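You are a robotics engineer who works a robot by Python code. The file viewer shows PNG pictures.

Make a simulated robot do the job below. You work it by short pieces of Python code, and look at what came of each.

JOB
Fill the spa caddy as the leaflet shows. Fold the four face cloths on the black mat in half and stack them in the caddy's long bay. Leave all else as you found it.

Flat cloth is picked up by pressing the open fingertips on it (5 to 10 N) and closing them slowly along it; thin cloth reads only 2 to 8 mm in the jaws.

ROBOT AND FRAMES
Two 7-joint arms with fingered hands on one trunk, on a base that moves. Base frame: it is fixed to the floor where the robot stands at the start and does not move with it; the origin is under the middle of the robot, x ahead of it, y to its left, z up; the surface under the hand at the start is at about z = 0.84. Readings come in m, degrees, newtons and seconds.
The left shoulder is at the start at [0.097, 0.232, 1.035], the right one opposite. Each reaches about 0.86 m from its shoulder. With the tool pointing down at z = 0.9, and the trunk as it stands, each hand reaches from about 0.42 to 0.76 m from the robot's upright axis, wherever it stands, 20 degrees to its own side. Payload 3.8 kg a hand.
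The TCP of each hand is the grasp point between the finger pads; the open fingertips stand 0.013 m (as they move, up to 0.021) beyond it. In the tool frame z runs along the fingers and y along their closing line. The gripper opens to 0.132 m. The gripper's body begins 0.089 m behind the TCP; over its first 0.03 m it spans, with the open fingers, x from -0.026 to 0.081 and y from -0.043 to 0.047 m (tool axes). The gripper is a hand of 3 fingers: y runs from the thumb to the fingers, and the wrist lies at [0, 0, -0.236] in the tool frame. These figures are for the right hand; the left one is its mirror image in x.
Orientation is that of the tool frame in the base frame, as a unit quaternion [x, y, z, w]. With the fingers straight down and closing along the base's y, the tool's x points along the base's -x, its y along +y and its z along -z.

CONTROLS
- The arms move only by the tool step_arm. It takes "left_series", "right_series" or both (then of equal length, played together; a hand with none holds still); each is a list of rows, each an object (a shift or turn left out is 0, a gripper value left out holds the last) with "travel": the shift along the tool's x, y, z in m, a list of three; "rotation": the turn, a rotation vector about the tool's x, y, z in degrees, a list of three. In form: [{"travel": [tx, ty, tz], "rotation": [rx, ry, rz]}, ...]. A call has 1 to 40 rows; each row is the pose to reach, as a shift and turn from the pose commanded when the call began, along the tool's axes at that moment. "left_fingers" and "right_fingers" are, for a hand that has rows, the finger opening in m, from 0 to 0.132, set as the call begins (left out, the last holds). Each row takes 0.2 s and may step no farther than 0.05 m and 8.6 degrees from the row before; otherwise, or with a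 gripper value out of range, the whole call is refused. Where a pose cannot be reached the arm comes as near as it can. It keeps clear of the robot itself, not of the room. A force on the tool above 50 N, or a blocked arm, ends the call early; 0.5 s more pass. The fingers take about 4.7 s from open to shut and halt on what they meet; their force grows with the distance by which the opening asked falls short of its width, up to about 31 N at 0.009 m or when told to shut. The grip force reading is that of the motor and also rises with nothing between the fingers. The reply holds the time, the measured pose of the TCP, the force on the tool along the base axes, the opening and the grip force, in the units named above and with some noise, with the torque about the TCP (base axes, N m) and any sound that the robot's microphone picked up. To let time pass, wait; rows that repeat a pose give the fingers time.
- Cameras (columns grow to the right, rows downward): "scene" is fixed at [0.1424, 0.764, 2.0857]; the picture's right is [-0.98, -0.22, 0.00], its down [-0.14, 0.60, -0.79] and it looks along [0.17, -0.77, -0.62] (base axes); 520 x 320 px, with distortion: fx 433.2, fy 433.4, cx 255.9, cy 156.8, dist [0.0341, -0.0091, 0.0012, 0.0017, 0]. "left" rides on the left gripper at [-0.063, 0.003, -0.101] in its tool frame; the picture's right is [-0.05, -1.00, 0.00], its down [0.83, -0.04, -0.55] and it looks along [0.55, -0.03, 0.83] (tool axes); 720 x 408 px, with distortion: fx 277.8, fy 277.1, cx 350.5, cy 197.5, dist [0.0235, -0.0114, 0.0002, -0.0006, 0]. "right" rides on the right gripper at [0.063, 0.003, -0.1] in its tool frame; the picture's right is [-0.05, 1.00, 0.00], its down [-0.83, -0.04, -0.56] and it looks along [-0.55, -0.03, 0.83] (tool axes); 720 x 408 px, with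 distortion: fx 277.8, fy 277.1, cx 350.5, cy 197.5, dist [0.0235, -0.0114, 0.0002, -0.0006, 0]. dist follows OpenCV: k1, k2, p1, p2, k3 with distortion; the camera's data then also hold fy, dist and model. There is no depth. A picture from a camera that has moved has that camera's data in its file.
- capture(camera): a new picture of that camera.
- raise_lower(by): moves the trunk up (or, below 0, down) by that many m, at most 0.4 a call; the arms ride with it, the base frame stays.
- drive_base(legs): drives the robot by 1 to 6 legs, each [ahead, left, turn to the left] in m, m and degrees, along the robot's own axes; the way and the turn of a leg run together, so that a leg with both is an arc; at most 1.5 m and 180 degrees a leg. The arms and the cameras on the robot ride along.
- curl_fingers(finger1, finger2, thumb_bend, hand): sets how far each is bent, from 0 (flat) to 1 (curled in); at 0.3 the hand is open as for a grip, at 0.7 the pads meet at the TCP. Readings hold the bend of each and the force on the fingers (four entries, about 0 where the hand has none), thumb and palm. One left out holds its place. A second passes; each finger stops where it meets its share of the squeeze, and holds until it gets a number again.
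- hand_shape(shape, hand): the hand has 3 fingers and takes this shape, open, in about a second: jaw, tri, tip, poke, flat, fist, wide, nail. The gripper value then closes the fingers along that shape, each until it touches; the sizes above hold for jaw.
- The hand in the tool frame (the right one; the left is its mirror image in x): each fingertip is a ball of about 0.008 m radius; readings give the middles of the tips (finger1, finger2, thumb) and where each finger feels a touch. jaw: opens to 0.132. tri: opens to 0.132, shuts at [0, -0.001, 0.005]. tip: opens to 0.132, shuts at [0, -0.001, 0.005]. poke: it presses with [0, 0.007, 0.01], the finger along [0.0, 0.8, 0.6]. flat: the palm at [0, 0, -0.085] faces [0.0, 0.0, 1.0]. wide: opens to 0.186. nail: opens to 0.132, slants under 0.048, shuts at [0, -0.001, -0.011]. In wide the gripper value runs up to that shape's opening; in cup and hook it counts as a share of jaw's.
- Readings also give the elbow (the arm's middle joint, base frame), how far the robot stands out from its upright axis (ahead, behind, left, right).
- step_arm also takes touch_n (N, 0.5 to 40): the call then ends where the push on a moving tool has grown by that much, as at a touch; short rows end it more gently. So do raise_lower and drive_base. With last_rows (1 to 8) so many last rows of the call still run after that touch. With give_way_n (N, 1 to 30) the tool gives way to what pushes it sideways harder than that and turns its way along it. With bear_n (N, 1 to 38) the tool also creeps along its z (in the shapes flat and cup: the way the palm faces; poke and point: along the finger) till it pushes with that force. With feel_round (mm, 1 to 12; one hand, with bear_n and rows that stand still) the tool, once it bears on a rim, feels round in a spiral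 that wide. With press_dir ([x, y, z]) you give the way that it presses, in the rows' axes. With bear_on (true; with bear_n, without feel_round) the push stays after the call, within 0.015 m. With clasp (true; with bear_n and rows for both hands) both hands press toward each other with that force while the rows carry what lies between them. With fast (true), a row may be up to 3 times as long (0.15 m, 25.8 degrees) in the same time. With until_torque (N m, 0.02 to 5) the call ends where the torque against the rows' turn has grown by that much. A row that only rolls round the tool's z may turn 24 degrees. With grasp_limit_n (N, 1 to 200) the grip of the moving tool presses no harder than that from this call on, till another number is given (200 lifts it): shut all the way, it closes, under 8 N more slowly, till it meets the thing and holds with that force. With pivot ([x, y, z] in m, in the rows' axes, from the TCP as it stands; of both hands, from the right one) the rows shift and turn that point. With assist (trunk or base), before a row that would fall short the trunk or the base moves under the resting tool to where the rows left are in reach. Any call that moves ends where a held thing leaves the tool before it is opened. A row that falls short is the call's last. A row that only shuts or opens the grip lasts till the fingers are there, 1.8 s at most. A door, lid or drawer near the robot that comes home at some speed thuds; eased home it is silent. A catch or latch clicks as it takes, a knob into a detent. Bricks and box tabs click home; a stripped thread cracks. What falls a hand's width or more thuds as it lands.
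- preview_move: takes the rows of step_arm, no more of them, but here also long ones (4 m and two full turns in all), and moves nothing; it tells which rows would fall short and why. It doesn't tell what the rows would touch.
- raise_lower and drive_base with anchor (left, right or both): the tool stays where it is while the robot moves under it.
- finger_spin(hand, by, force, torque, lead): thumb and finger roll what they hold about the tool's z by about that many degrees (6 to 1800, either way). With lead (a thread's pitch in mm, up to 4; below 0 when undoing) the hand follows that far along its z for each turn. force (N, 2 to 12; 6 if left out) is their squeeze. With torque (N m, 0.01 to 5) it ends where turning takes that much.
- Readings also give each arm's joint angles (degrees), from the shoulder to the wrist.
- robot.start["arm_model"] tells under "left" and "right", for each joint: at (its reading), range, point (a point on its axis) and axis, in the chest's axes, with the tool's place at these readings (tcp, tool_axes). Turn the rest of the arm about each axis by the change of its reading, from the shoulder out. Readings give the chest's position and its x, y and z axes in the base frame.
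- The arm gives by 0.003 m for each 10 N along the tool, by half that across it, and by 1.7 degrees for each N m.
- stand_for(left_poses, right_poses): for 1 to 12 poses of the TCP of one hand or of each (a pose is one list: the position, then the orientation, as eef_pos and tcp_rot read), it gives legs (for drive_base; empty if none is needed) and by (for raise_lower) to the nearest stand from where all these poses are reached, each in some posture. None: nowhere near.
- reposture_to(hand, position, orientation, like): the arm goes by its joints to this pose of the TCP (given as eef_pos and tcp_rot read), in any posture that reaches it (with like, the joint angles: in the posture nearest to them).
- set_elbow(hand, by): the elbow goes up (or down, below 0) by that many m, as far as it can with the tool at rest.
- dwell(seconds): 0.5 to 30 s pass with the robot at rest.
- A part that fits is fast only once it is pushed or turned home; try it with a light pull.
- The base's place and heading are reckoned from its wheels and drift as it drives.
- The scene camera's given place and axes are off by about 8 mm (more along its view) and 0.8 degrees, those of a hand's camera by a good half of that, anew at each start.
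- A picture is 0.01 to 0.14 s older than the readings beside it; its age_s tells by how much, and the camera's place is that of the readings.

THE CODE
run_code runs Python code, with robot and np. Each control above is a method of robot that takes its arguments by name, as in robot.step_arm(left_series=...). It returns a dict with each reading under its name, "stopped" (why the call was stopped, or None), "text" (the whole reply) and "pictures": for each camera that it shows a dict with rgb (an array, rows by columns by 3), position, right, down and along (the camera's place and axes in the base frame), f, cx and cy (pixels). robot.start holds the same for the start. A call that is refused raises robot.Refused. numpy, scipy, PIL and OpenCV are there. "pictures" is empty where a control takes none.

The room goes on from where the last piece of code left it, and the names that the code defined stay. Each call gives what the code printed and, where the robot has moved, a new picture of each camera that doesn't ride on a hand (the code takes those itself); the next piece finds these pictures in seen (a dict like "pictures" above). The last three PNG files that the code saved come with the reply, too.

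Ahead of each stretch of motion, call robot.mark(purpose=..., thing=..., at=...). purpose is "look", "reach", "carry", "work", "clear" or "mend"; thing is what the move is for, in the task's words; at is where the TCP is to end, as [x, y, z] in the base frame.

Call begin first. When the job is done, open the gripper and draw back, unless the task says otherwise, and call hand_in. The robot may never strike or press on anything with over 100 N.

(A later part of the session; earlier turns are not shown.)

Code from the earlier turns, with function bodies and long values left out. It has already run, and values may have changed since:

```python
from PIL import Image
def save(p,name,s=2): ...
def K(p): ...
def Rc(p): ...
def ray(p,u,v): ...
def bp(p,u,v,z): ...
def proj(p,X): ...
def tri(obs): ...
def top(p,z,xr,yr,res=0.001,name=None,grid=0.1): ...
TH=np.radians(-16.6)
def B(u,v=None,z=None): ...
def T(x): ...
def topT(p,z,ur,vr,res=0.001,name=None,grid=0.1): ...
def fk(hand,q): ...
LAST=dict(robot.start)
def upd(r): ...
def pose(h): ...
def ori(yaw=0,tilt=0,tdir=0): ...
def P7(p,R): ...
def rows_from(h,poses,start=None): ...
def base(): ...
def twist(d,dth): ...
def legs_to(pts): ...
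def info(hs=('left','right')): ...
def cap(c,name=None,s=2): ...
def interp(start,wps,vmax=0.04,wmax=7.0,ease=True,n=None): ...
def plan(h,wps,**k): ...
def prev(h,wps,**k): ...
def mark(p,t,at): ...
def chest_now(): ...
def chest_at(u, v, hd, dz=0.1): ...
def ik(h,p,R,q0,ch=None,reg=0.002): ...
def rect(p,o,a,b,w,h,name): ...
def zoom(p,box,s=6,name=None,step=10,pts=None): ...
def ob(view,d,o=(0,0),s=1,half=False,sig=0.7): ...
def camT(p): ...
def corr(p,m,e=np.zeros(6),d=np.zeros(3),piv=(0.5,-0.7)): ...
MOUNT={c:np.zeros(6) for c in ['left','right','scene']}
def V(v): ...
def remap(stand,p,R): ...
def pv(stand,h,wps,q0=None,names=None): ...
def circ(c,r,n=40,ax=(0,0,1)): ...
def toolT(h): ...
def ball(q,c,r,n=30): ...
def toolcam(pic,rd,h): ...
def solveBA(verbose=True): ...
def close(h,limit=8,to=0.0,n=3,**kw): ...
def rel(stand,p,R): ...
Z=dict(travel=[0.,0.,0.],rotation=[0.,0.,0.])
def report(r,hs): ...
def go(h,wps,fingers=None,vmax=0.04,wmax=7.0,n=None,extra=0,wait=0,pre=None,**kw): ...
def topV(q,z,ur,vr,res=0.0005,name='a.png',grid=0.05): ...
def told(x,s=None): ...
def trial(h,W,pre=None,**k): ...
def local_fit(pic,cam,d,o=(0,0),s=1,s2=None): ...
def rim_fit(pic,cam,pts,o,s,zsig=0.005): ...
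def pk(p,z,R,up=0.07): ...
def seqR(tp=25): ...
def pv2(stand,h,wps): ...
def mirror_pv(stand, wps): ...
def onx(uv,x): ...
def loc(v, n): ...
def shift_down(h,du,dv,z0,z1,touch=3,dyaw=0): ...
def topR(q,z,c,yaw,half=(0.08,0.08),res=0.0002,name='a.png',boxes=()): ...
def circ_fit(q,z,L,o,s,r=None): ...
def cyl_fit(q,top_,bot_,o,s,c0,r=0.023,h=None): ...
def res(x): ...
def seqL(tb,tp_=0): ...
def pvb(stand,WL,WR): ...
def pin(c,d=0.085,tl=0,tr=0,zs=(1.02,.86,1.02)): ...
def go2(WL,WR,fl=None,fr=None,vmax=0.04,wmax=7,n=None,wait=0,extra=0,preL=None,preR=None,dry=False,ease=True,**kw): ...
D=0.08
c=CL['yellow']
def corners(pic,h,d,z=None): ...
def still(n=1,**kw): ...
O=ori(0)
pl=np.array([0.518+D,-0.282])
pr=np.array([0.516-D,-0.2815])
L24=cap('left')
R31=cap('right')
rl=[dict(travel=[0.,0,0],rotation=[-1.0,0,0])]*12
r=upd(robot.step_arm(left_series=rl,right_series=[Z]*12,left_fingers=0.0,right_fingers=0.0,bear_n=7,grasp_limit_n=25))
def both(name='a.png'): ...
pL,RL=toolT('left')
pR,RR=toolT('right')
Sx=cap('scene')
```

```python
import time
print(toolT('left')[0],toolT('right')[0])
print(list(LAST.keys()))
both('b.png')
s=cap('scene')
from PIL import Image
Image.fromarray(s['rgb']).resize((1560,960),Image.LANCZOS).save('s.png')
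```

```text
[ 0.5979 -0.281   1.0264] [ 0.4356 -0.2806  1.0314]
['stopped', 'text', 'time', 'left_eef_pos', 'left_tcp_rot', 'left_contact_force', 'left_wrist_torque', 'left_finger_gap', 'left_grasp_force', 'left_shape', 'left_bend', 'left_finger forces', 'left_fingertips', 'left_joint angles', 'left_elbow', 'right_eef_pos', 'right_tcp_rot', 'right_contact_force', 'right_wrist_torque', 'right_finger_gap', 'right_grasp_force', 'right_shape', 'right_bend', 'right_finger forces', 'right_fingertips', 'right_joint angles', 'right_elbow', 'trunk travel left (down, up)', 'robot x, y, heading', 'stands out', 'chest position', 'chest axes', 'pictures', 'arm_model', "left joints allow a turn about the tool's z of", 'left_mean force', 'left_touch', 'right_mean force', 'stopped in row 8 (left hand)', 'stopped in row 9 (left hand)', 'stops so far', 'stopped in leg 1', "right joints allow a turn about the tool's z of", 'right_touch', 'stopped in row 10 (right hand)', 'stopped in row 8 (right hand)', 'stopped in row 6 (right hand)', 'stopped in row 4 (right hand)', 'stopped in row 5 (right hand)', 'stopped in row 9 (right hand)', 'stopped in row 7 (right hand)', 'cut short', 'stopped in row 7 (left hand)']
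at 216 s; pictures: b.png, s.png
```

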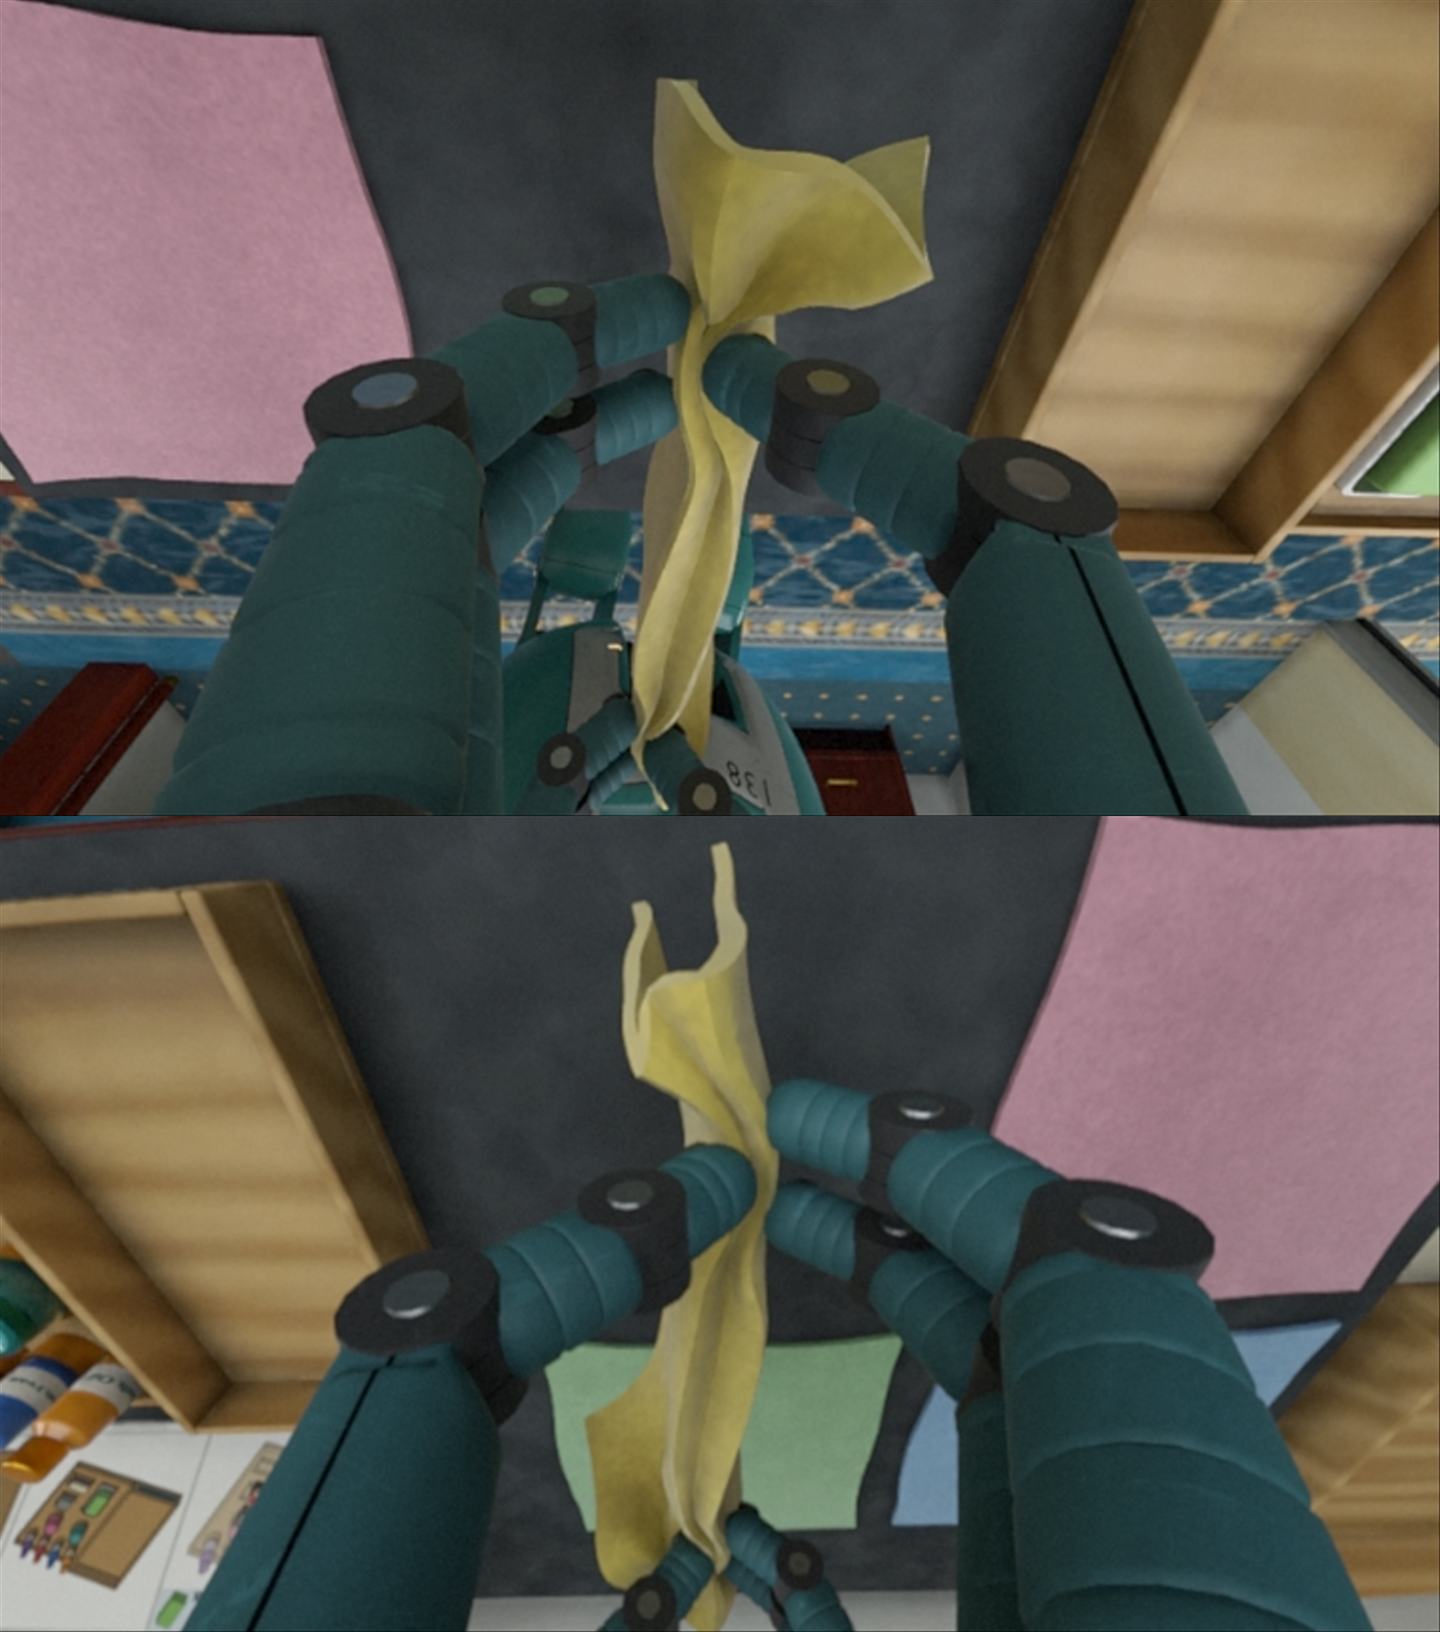

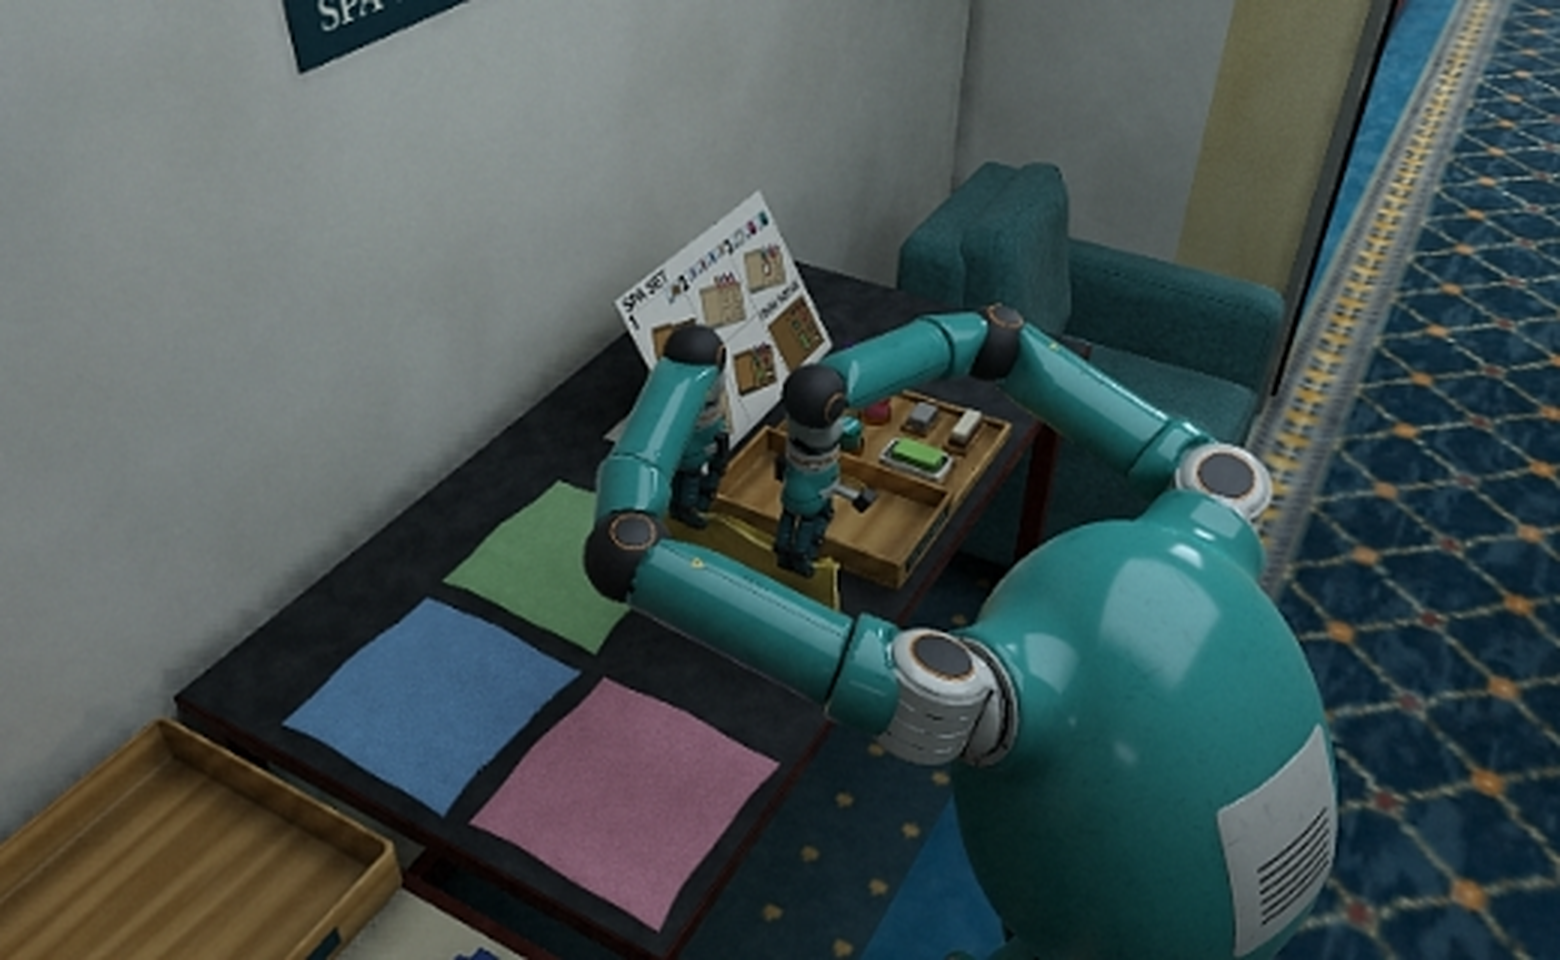

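```python
for st in [(0.072,-0.345,-20),(0.072,-0.37,-20),(0.072,-0.40,-20),(0.072,-0.43,-20)]:
    v0=-0.281+(st[1]+0.244)
    WL=[((0.634,v0,1.026),O),((0.634,-0.47,0.95),O),((0.634,-0.56,0.92),O),((0.634,-0.615,0.885),O),((0.634,-0.615,1.03),O)]
    WR=[((0.472,v0,1.031),O),((0.472,-0.47,0.95),O),((0.472,-0.56,0.92),O),((0.472,-0.615,0.885),O),((0.472,-0.615,1.03),O)]
    print(st,v0,pvb(st,WL,WR))
p,h=base(); print(T([p[0],p[1],0]),h-np.degrees(TH))
```

```text
(0.072, -0.345, -20) -0.382 left hand would fall short: row 5 (row 5: the arm is stretched; short by 0.047 m and 0.0 degrees; no clear posture reaches the last pose from here; it
(0.072, -0.37, -20) -0.40700000000000003 every row is in reach
(0.072, -0.4, -20) -0.43700000000000006 every row is in reach
(0.072, -0.43, -20) -0.467 every row is in reach
[ 0.0357 -0.2443  0.    ] -20.0
at 216 s; pictures: scene
```

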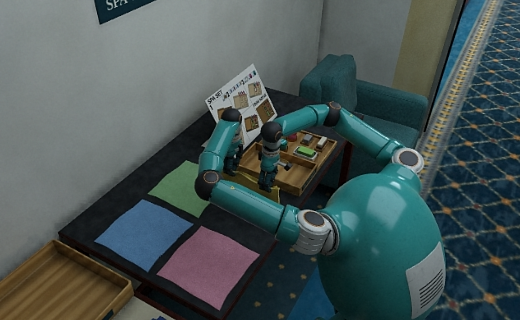

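```python
mark('carry','yellow face cloth',(0.634,-0.417,1.026))
r=upd(robot.drive_base(legs=legs_to([(0.072,-0.38,-20)]))); report(r,['left','right'])
L,R_=both('b.png')
q=corr(L,MOUNT['left'])
topR(q,0.891,(0.55,-0.55),0,half=(0.2,0.15),res=0.0004,name='a.png',boxes=[(0.303,0.173)])
q2=corr(R_,MOUNT['right'])
I1=topR(q,0.891,(0.5535,-0.5515),0,half=(0.2,0.15),res=0.0004,name=None,boxes=[(0.303,0.173)])
I2=topR(q2,0.891,(0.5535,-0.5515),0,half=(0.2,0.15),res=0.0004,name=None,boxes=[(0.303,0.173)])
Image.fromarray(np.hstack([np.array(I1),np.array(I2)])).save('a.png')
```

```text
t 218.4 baseT [ 0.075  -0.3885] -19.8 stopped None
left T [ 0.6338 -0.4189  1.026 ] z [-0.01 -0.01 -1.  ] y [-0.    1.   -0.01] gap 0.0132 gf 25.1 F [-0.5, -0.1, -0.7] q [114.1, 59.1, -70.3, 87.5, -77.4, 99.2, -14.5]
right T [ 0.4712 -0.4186  1.0314] z [ 0. -0. -1.] y [ 0.  1. -0.] gap 0.0113 gf 25.0 F [0.2, 0.6, 0.0] q [123.8, 24.1, -66.2, 90.3, 103.4, -98.8, -14.6]
at 219 s; pictures: scene, b.png, a.png
```

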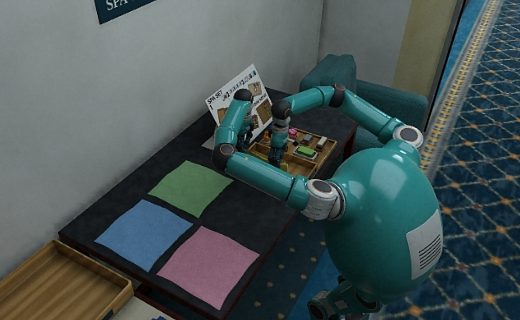

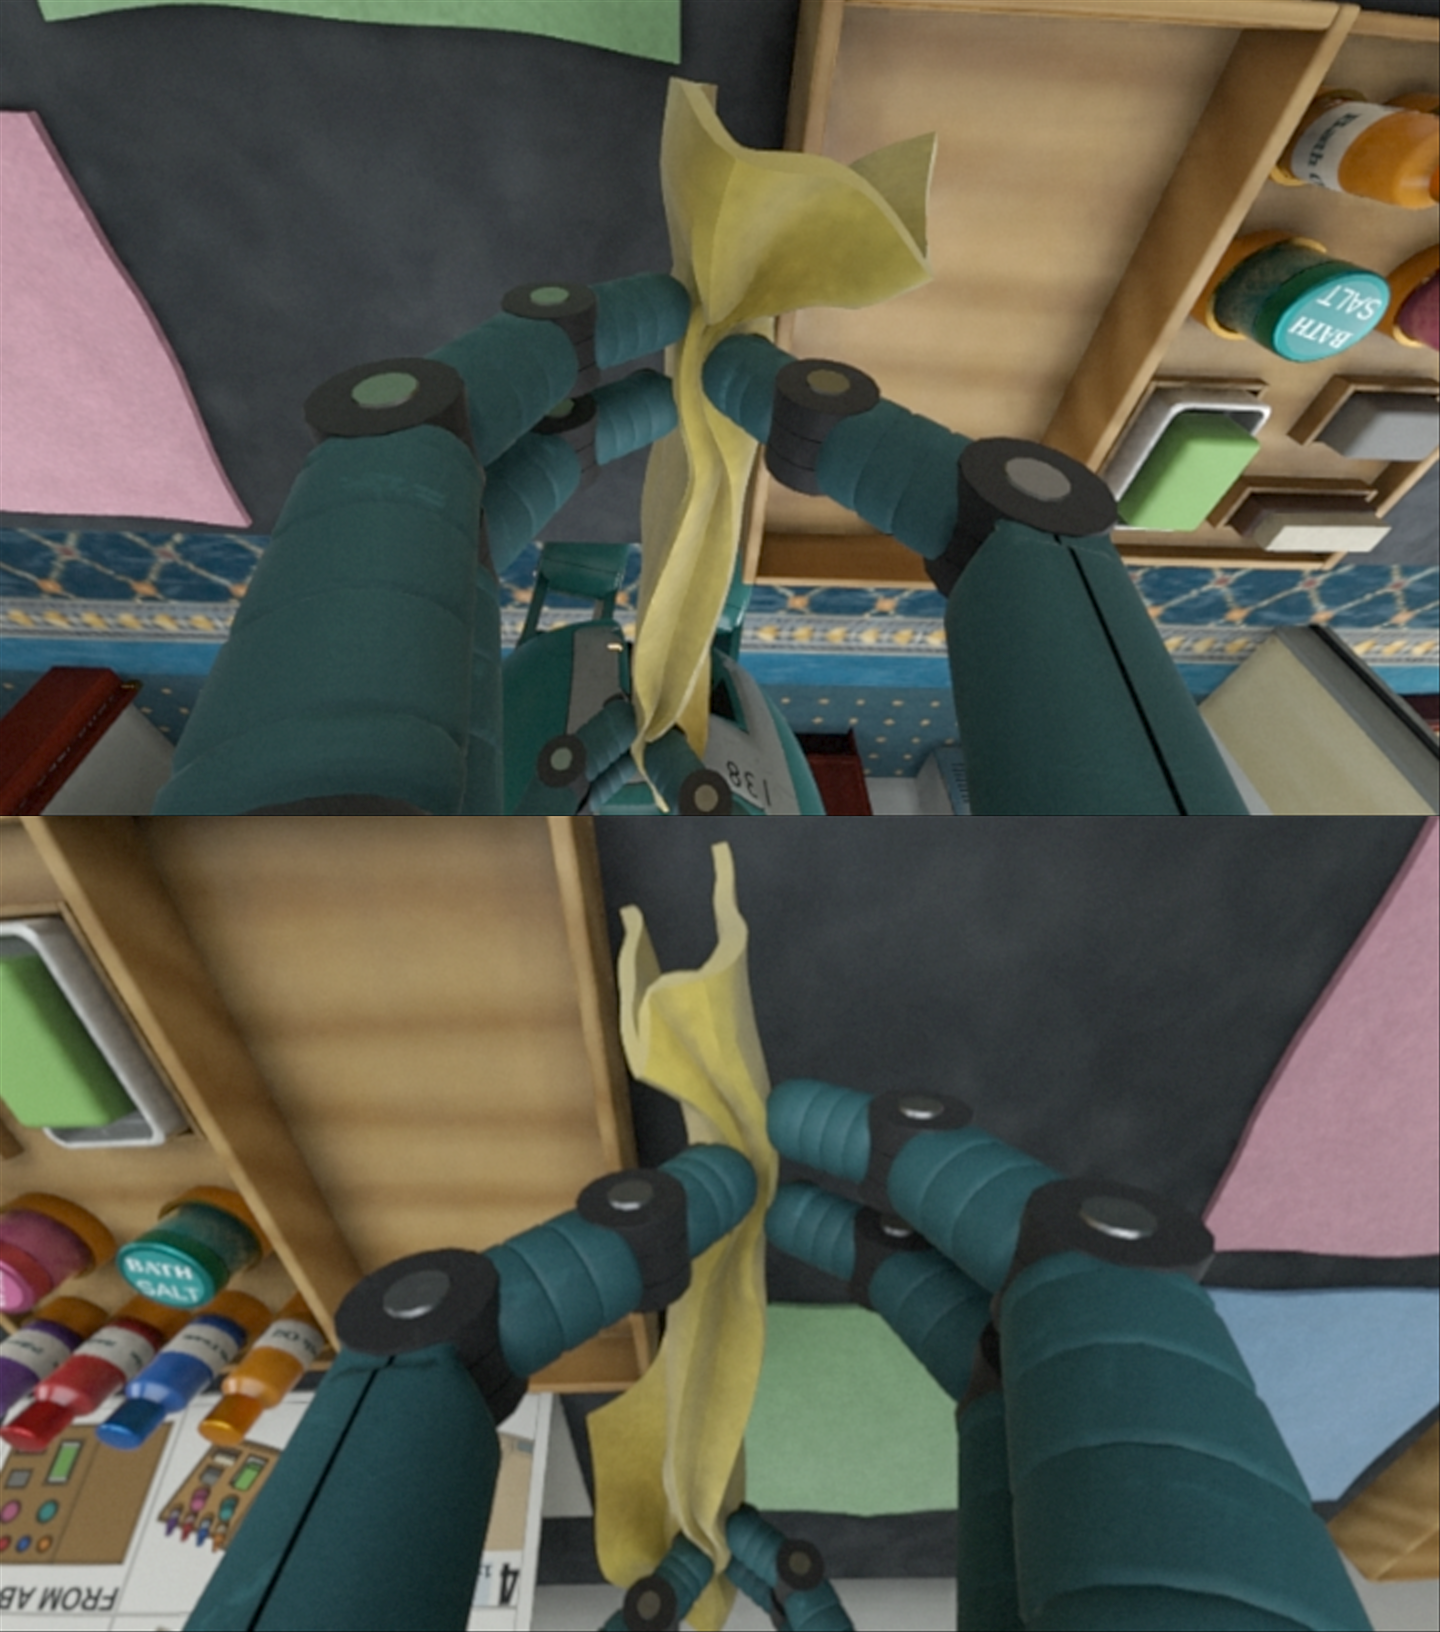

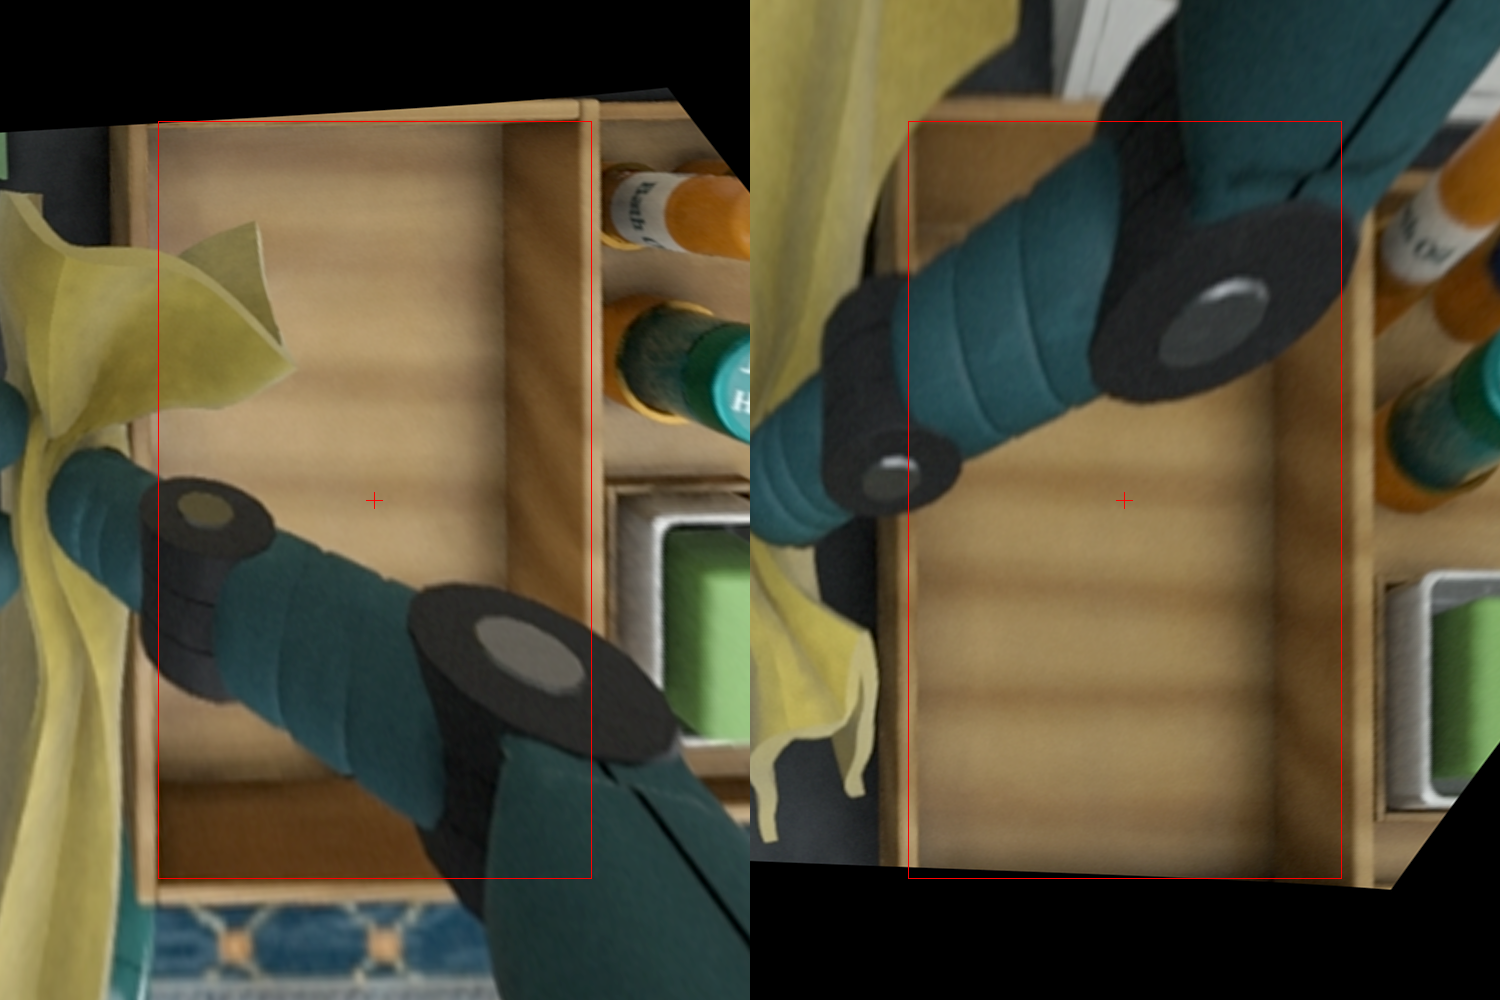

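```python
def path2(pts,uL=0.634,uR=0.472,dvR=-0.005,dzR=0.004,RL=None,RR=None):
    return [((uL,v,z),O if RL is None else RL) for v,z in pts],[((uR,v+dvR,z+dzR),O if RR is None else RR) for v,z in pts]
mark('carry','yellow face cloth',(0.634,-0.603,0.89))
WL,WR=path2([(-0.44,0.99),(-0.50,0.955),(-0.562,0.932)])
r=go2(WL,WR,vmax=0.016)
L,R_=both('b.png')
```

```text
t 222.4 baseT [ 0.0751 -0.3887] -19.8 stopped None
left T [ 0.634  -0.5615  0.932 ] z [-0.  0. -1.] y [-0.  1.  0.] gap 0.0132 gf 25.0 F [-0.4, 0.3, -0.5] q [111.9, 32.9, -75.3, 64.2, -85.6, 91.4, -14.4]
right T [ 0.4716 -0.5671  0.9357] z [ 0. -0. -1.] y [ 0.  1. -0.] gap 0.0113 gf 24.9 F [-0.2, 0.5, 0.1] q [107.4, 45.3, -70.2, 106.9, 94.7, -92.5, -24.6]
at 222 s; pictures: scene, b.png
```

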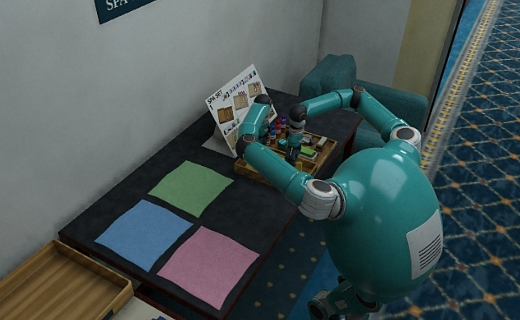

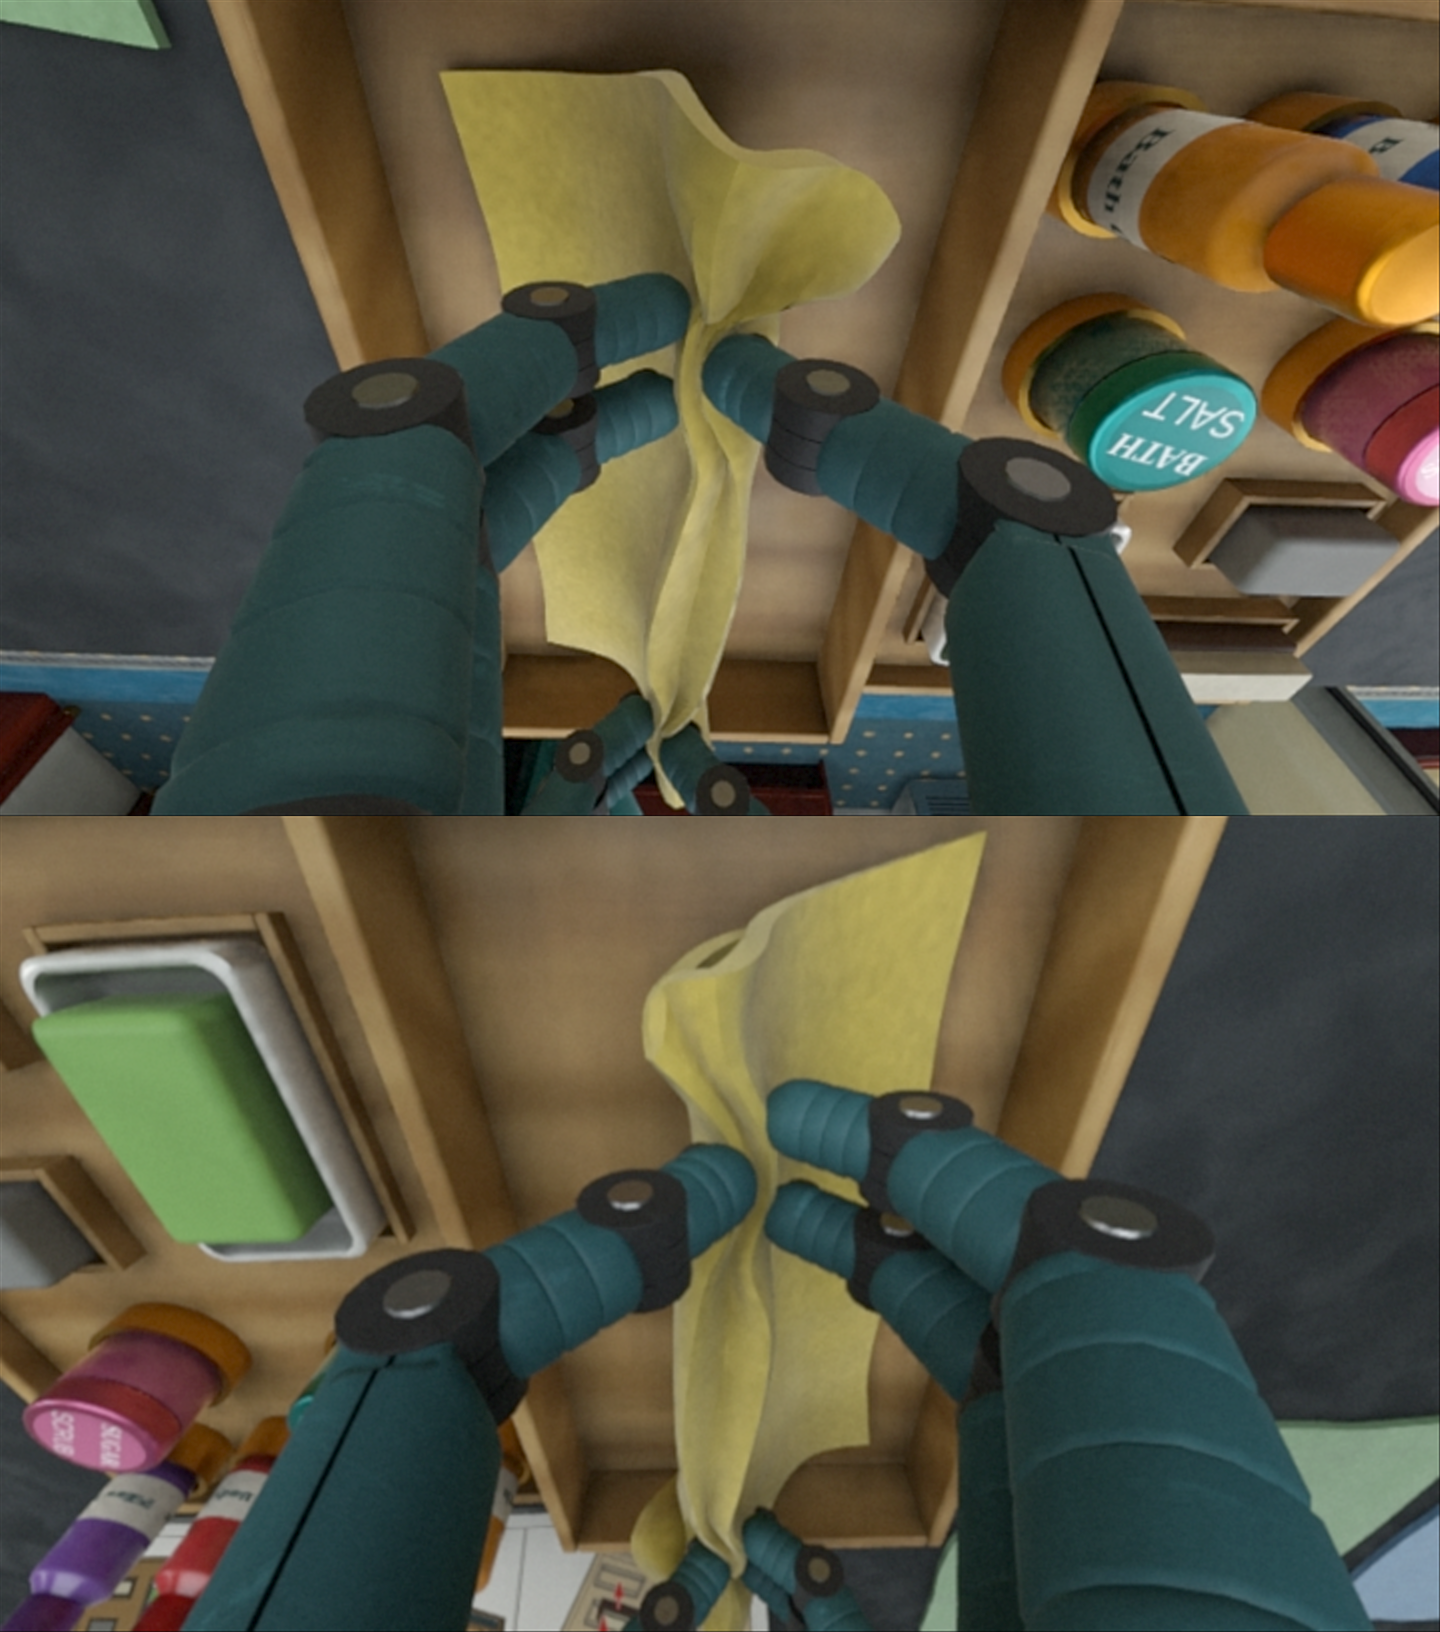

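```python
corners(L,'left',{'far':(441,72),'near':(547,641)},z=0.862)
corners(R_,'right',{'near':(986,832-816),'far':(868,1443-816)},z=0.864)
def bayview(L,R_,z=0.862,name='a.png'):
    I1=topR(corr(L,MOUNT['left']),z,(0.5535,-0.5515),0,half=(0.2,0.13),res=0.0004,name=None,boxes=[(0.303,0.173)])
    I2=topR(corr(R_,MOUNT['right']),z+0.002,(0.5535,-0.5515),0,half=(0.2,0.13),res=0.0004,name=None,boxes=[(0.303,0.173)])
    Image.fromarray(np.hstack([np.array(I1),np.array(I2)])).save(name)
bayview(L,R_)
zoom(R_,(280,0,520,160),6,name='c.png')
zoom(L,(200,0,480,180),5,name='d.png')
```

```text
left far [ 0.6802 -0.4859  0.862 ]
left near [ 0.4278 -0.4912  0.862 ]
right near [ 0.4168 -0.4943  0.864 ]
right far [ 0.6728 -0.4907  0.864 ]
at 222 s; pictures: a.png, c.png, d.png
```

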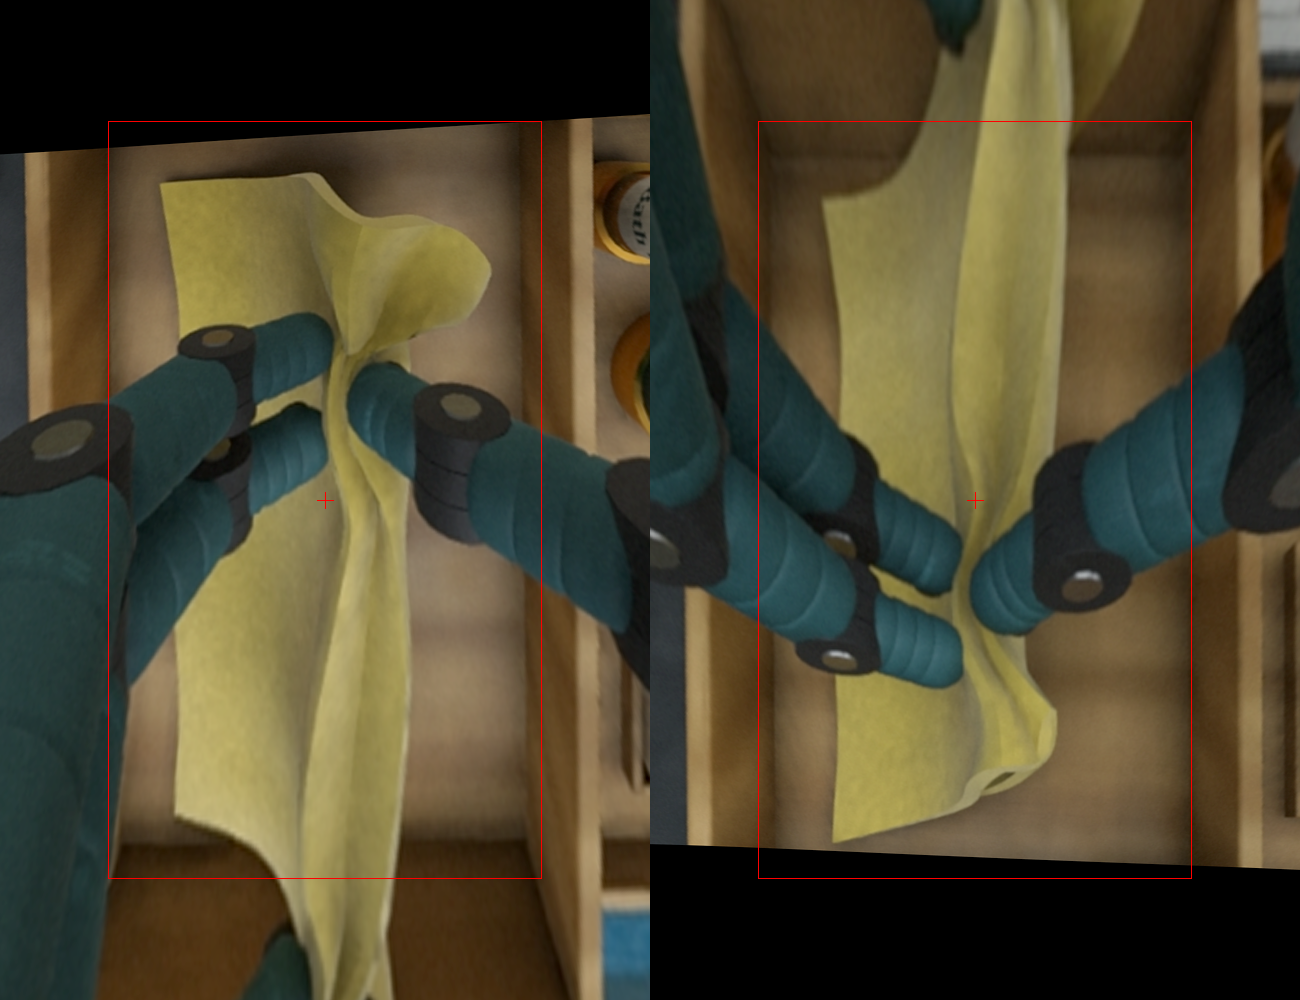

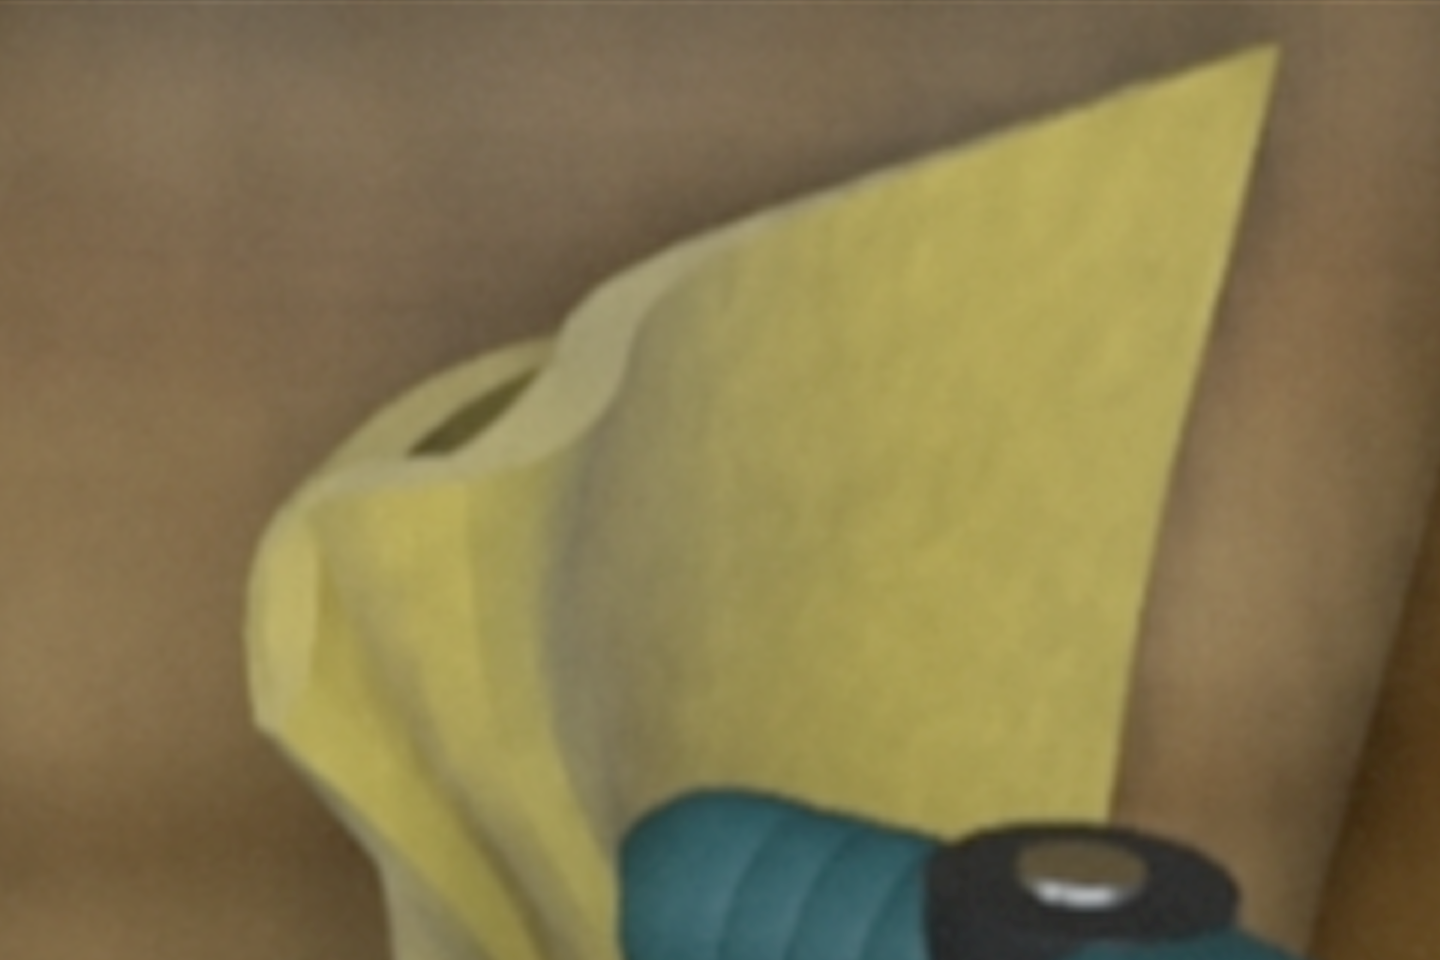

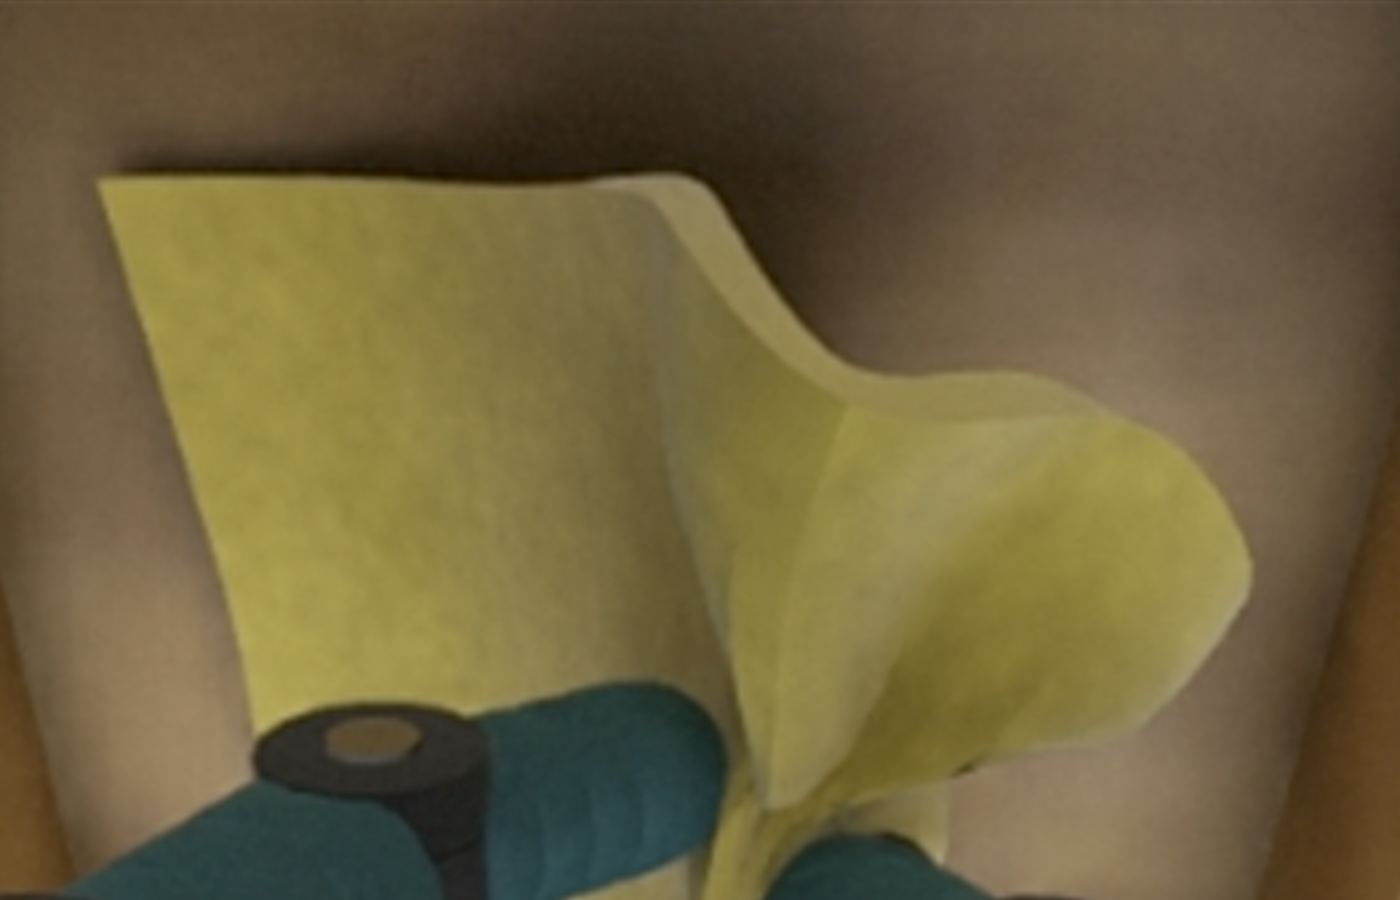

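```python
WL,WR=path2([(-0.587,0.919),(-0.604,0.900)])
r=go2(WL,WR,vmax=0.012)
L,R_=both('b.png'); bayview(L,R_)
```

```text
t 224.1 baseT [ 0.0751 -0.3887] -19.8 stopped None
left T [ 0.6334 -0.6043  0.8995] z [-0.  0. -1.] y [0. 1. 0.] gap 0.0132 gf 24.3 F [-0.2, 0.2, -0.3] q [111.5, 22.9, -76.7, 51.2, -87.2, 88.9, -18.5]
right T [ 0.4726 -0.6088  0.9037] z [-0.  0. -1.] y [-0.  1.  0.] gap 0.0113 gf 24.7 F [-0.3, 0.6, 0.1] q [102.4, 50.4, -71.0, 107.9, 91.6, -90.0, -30.1]
at 224 s; pictures: scene, b.png, a.png
```

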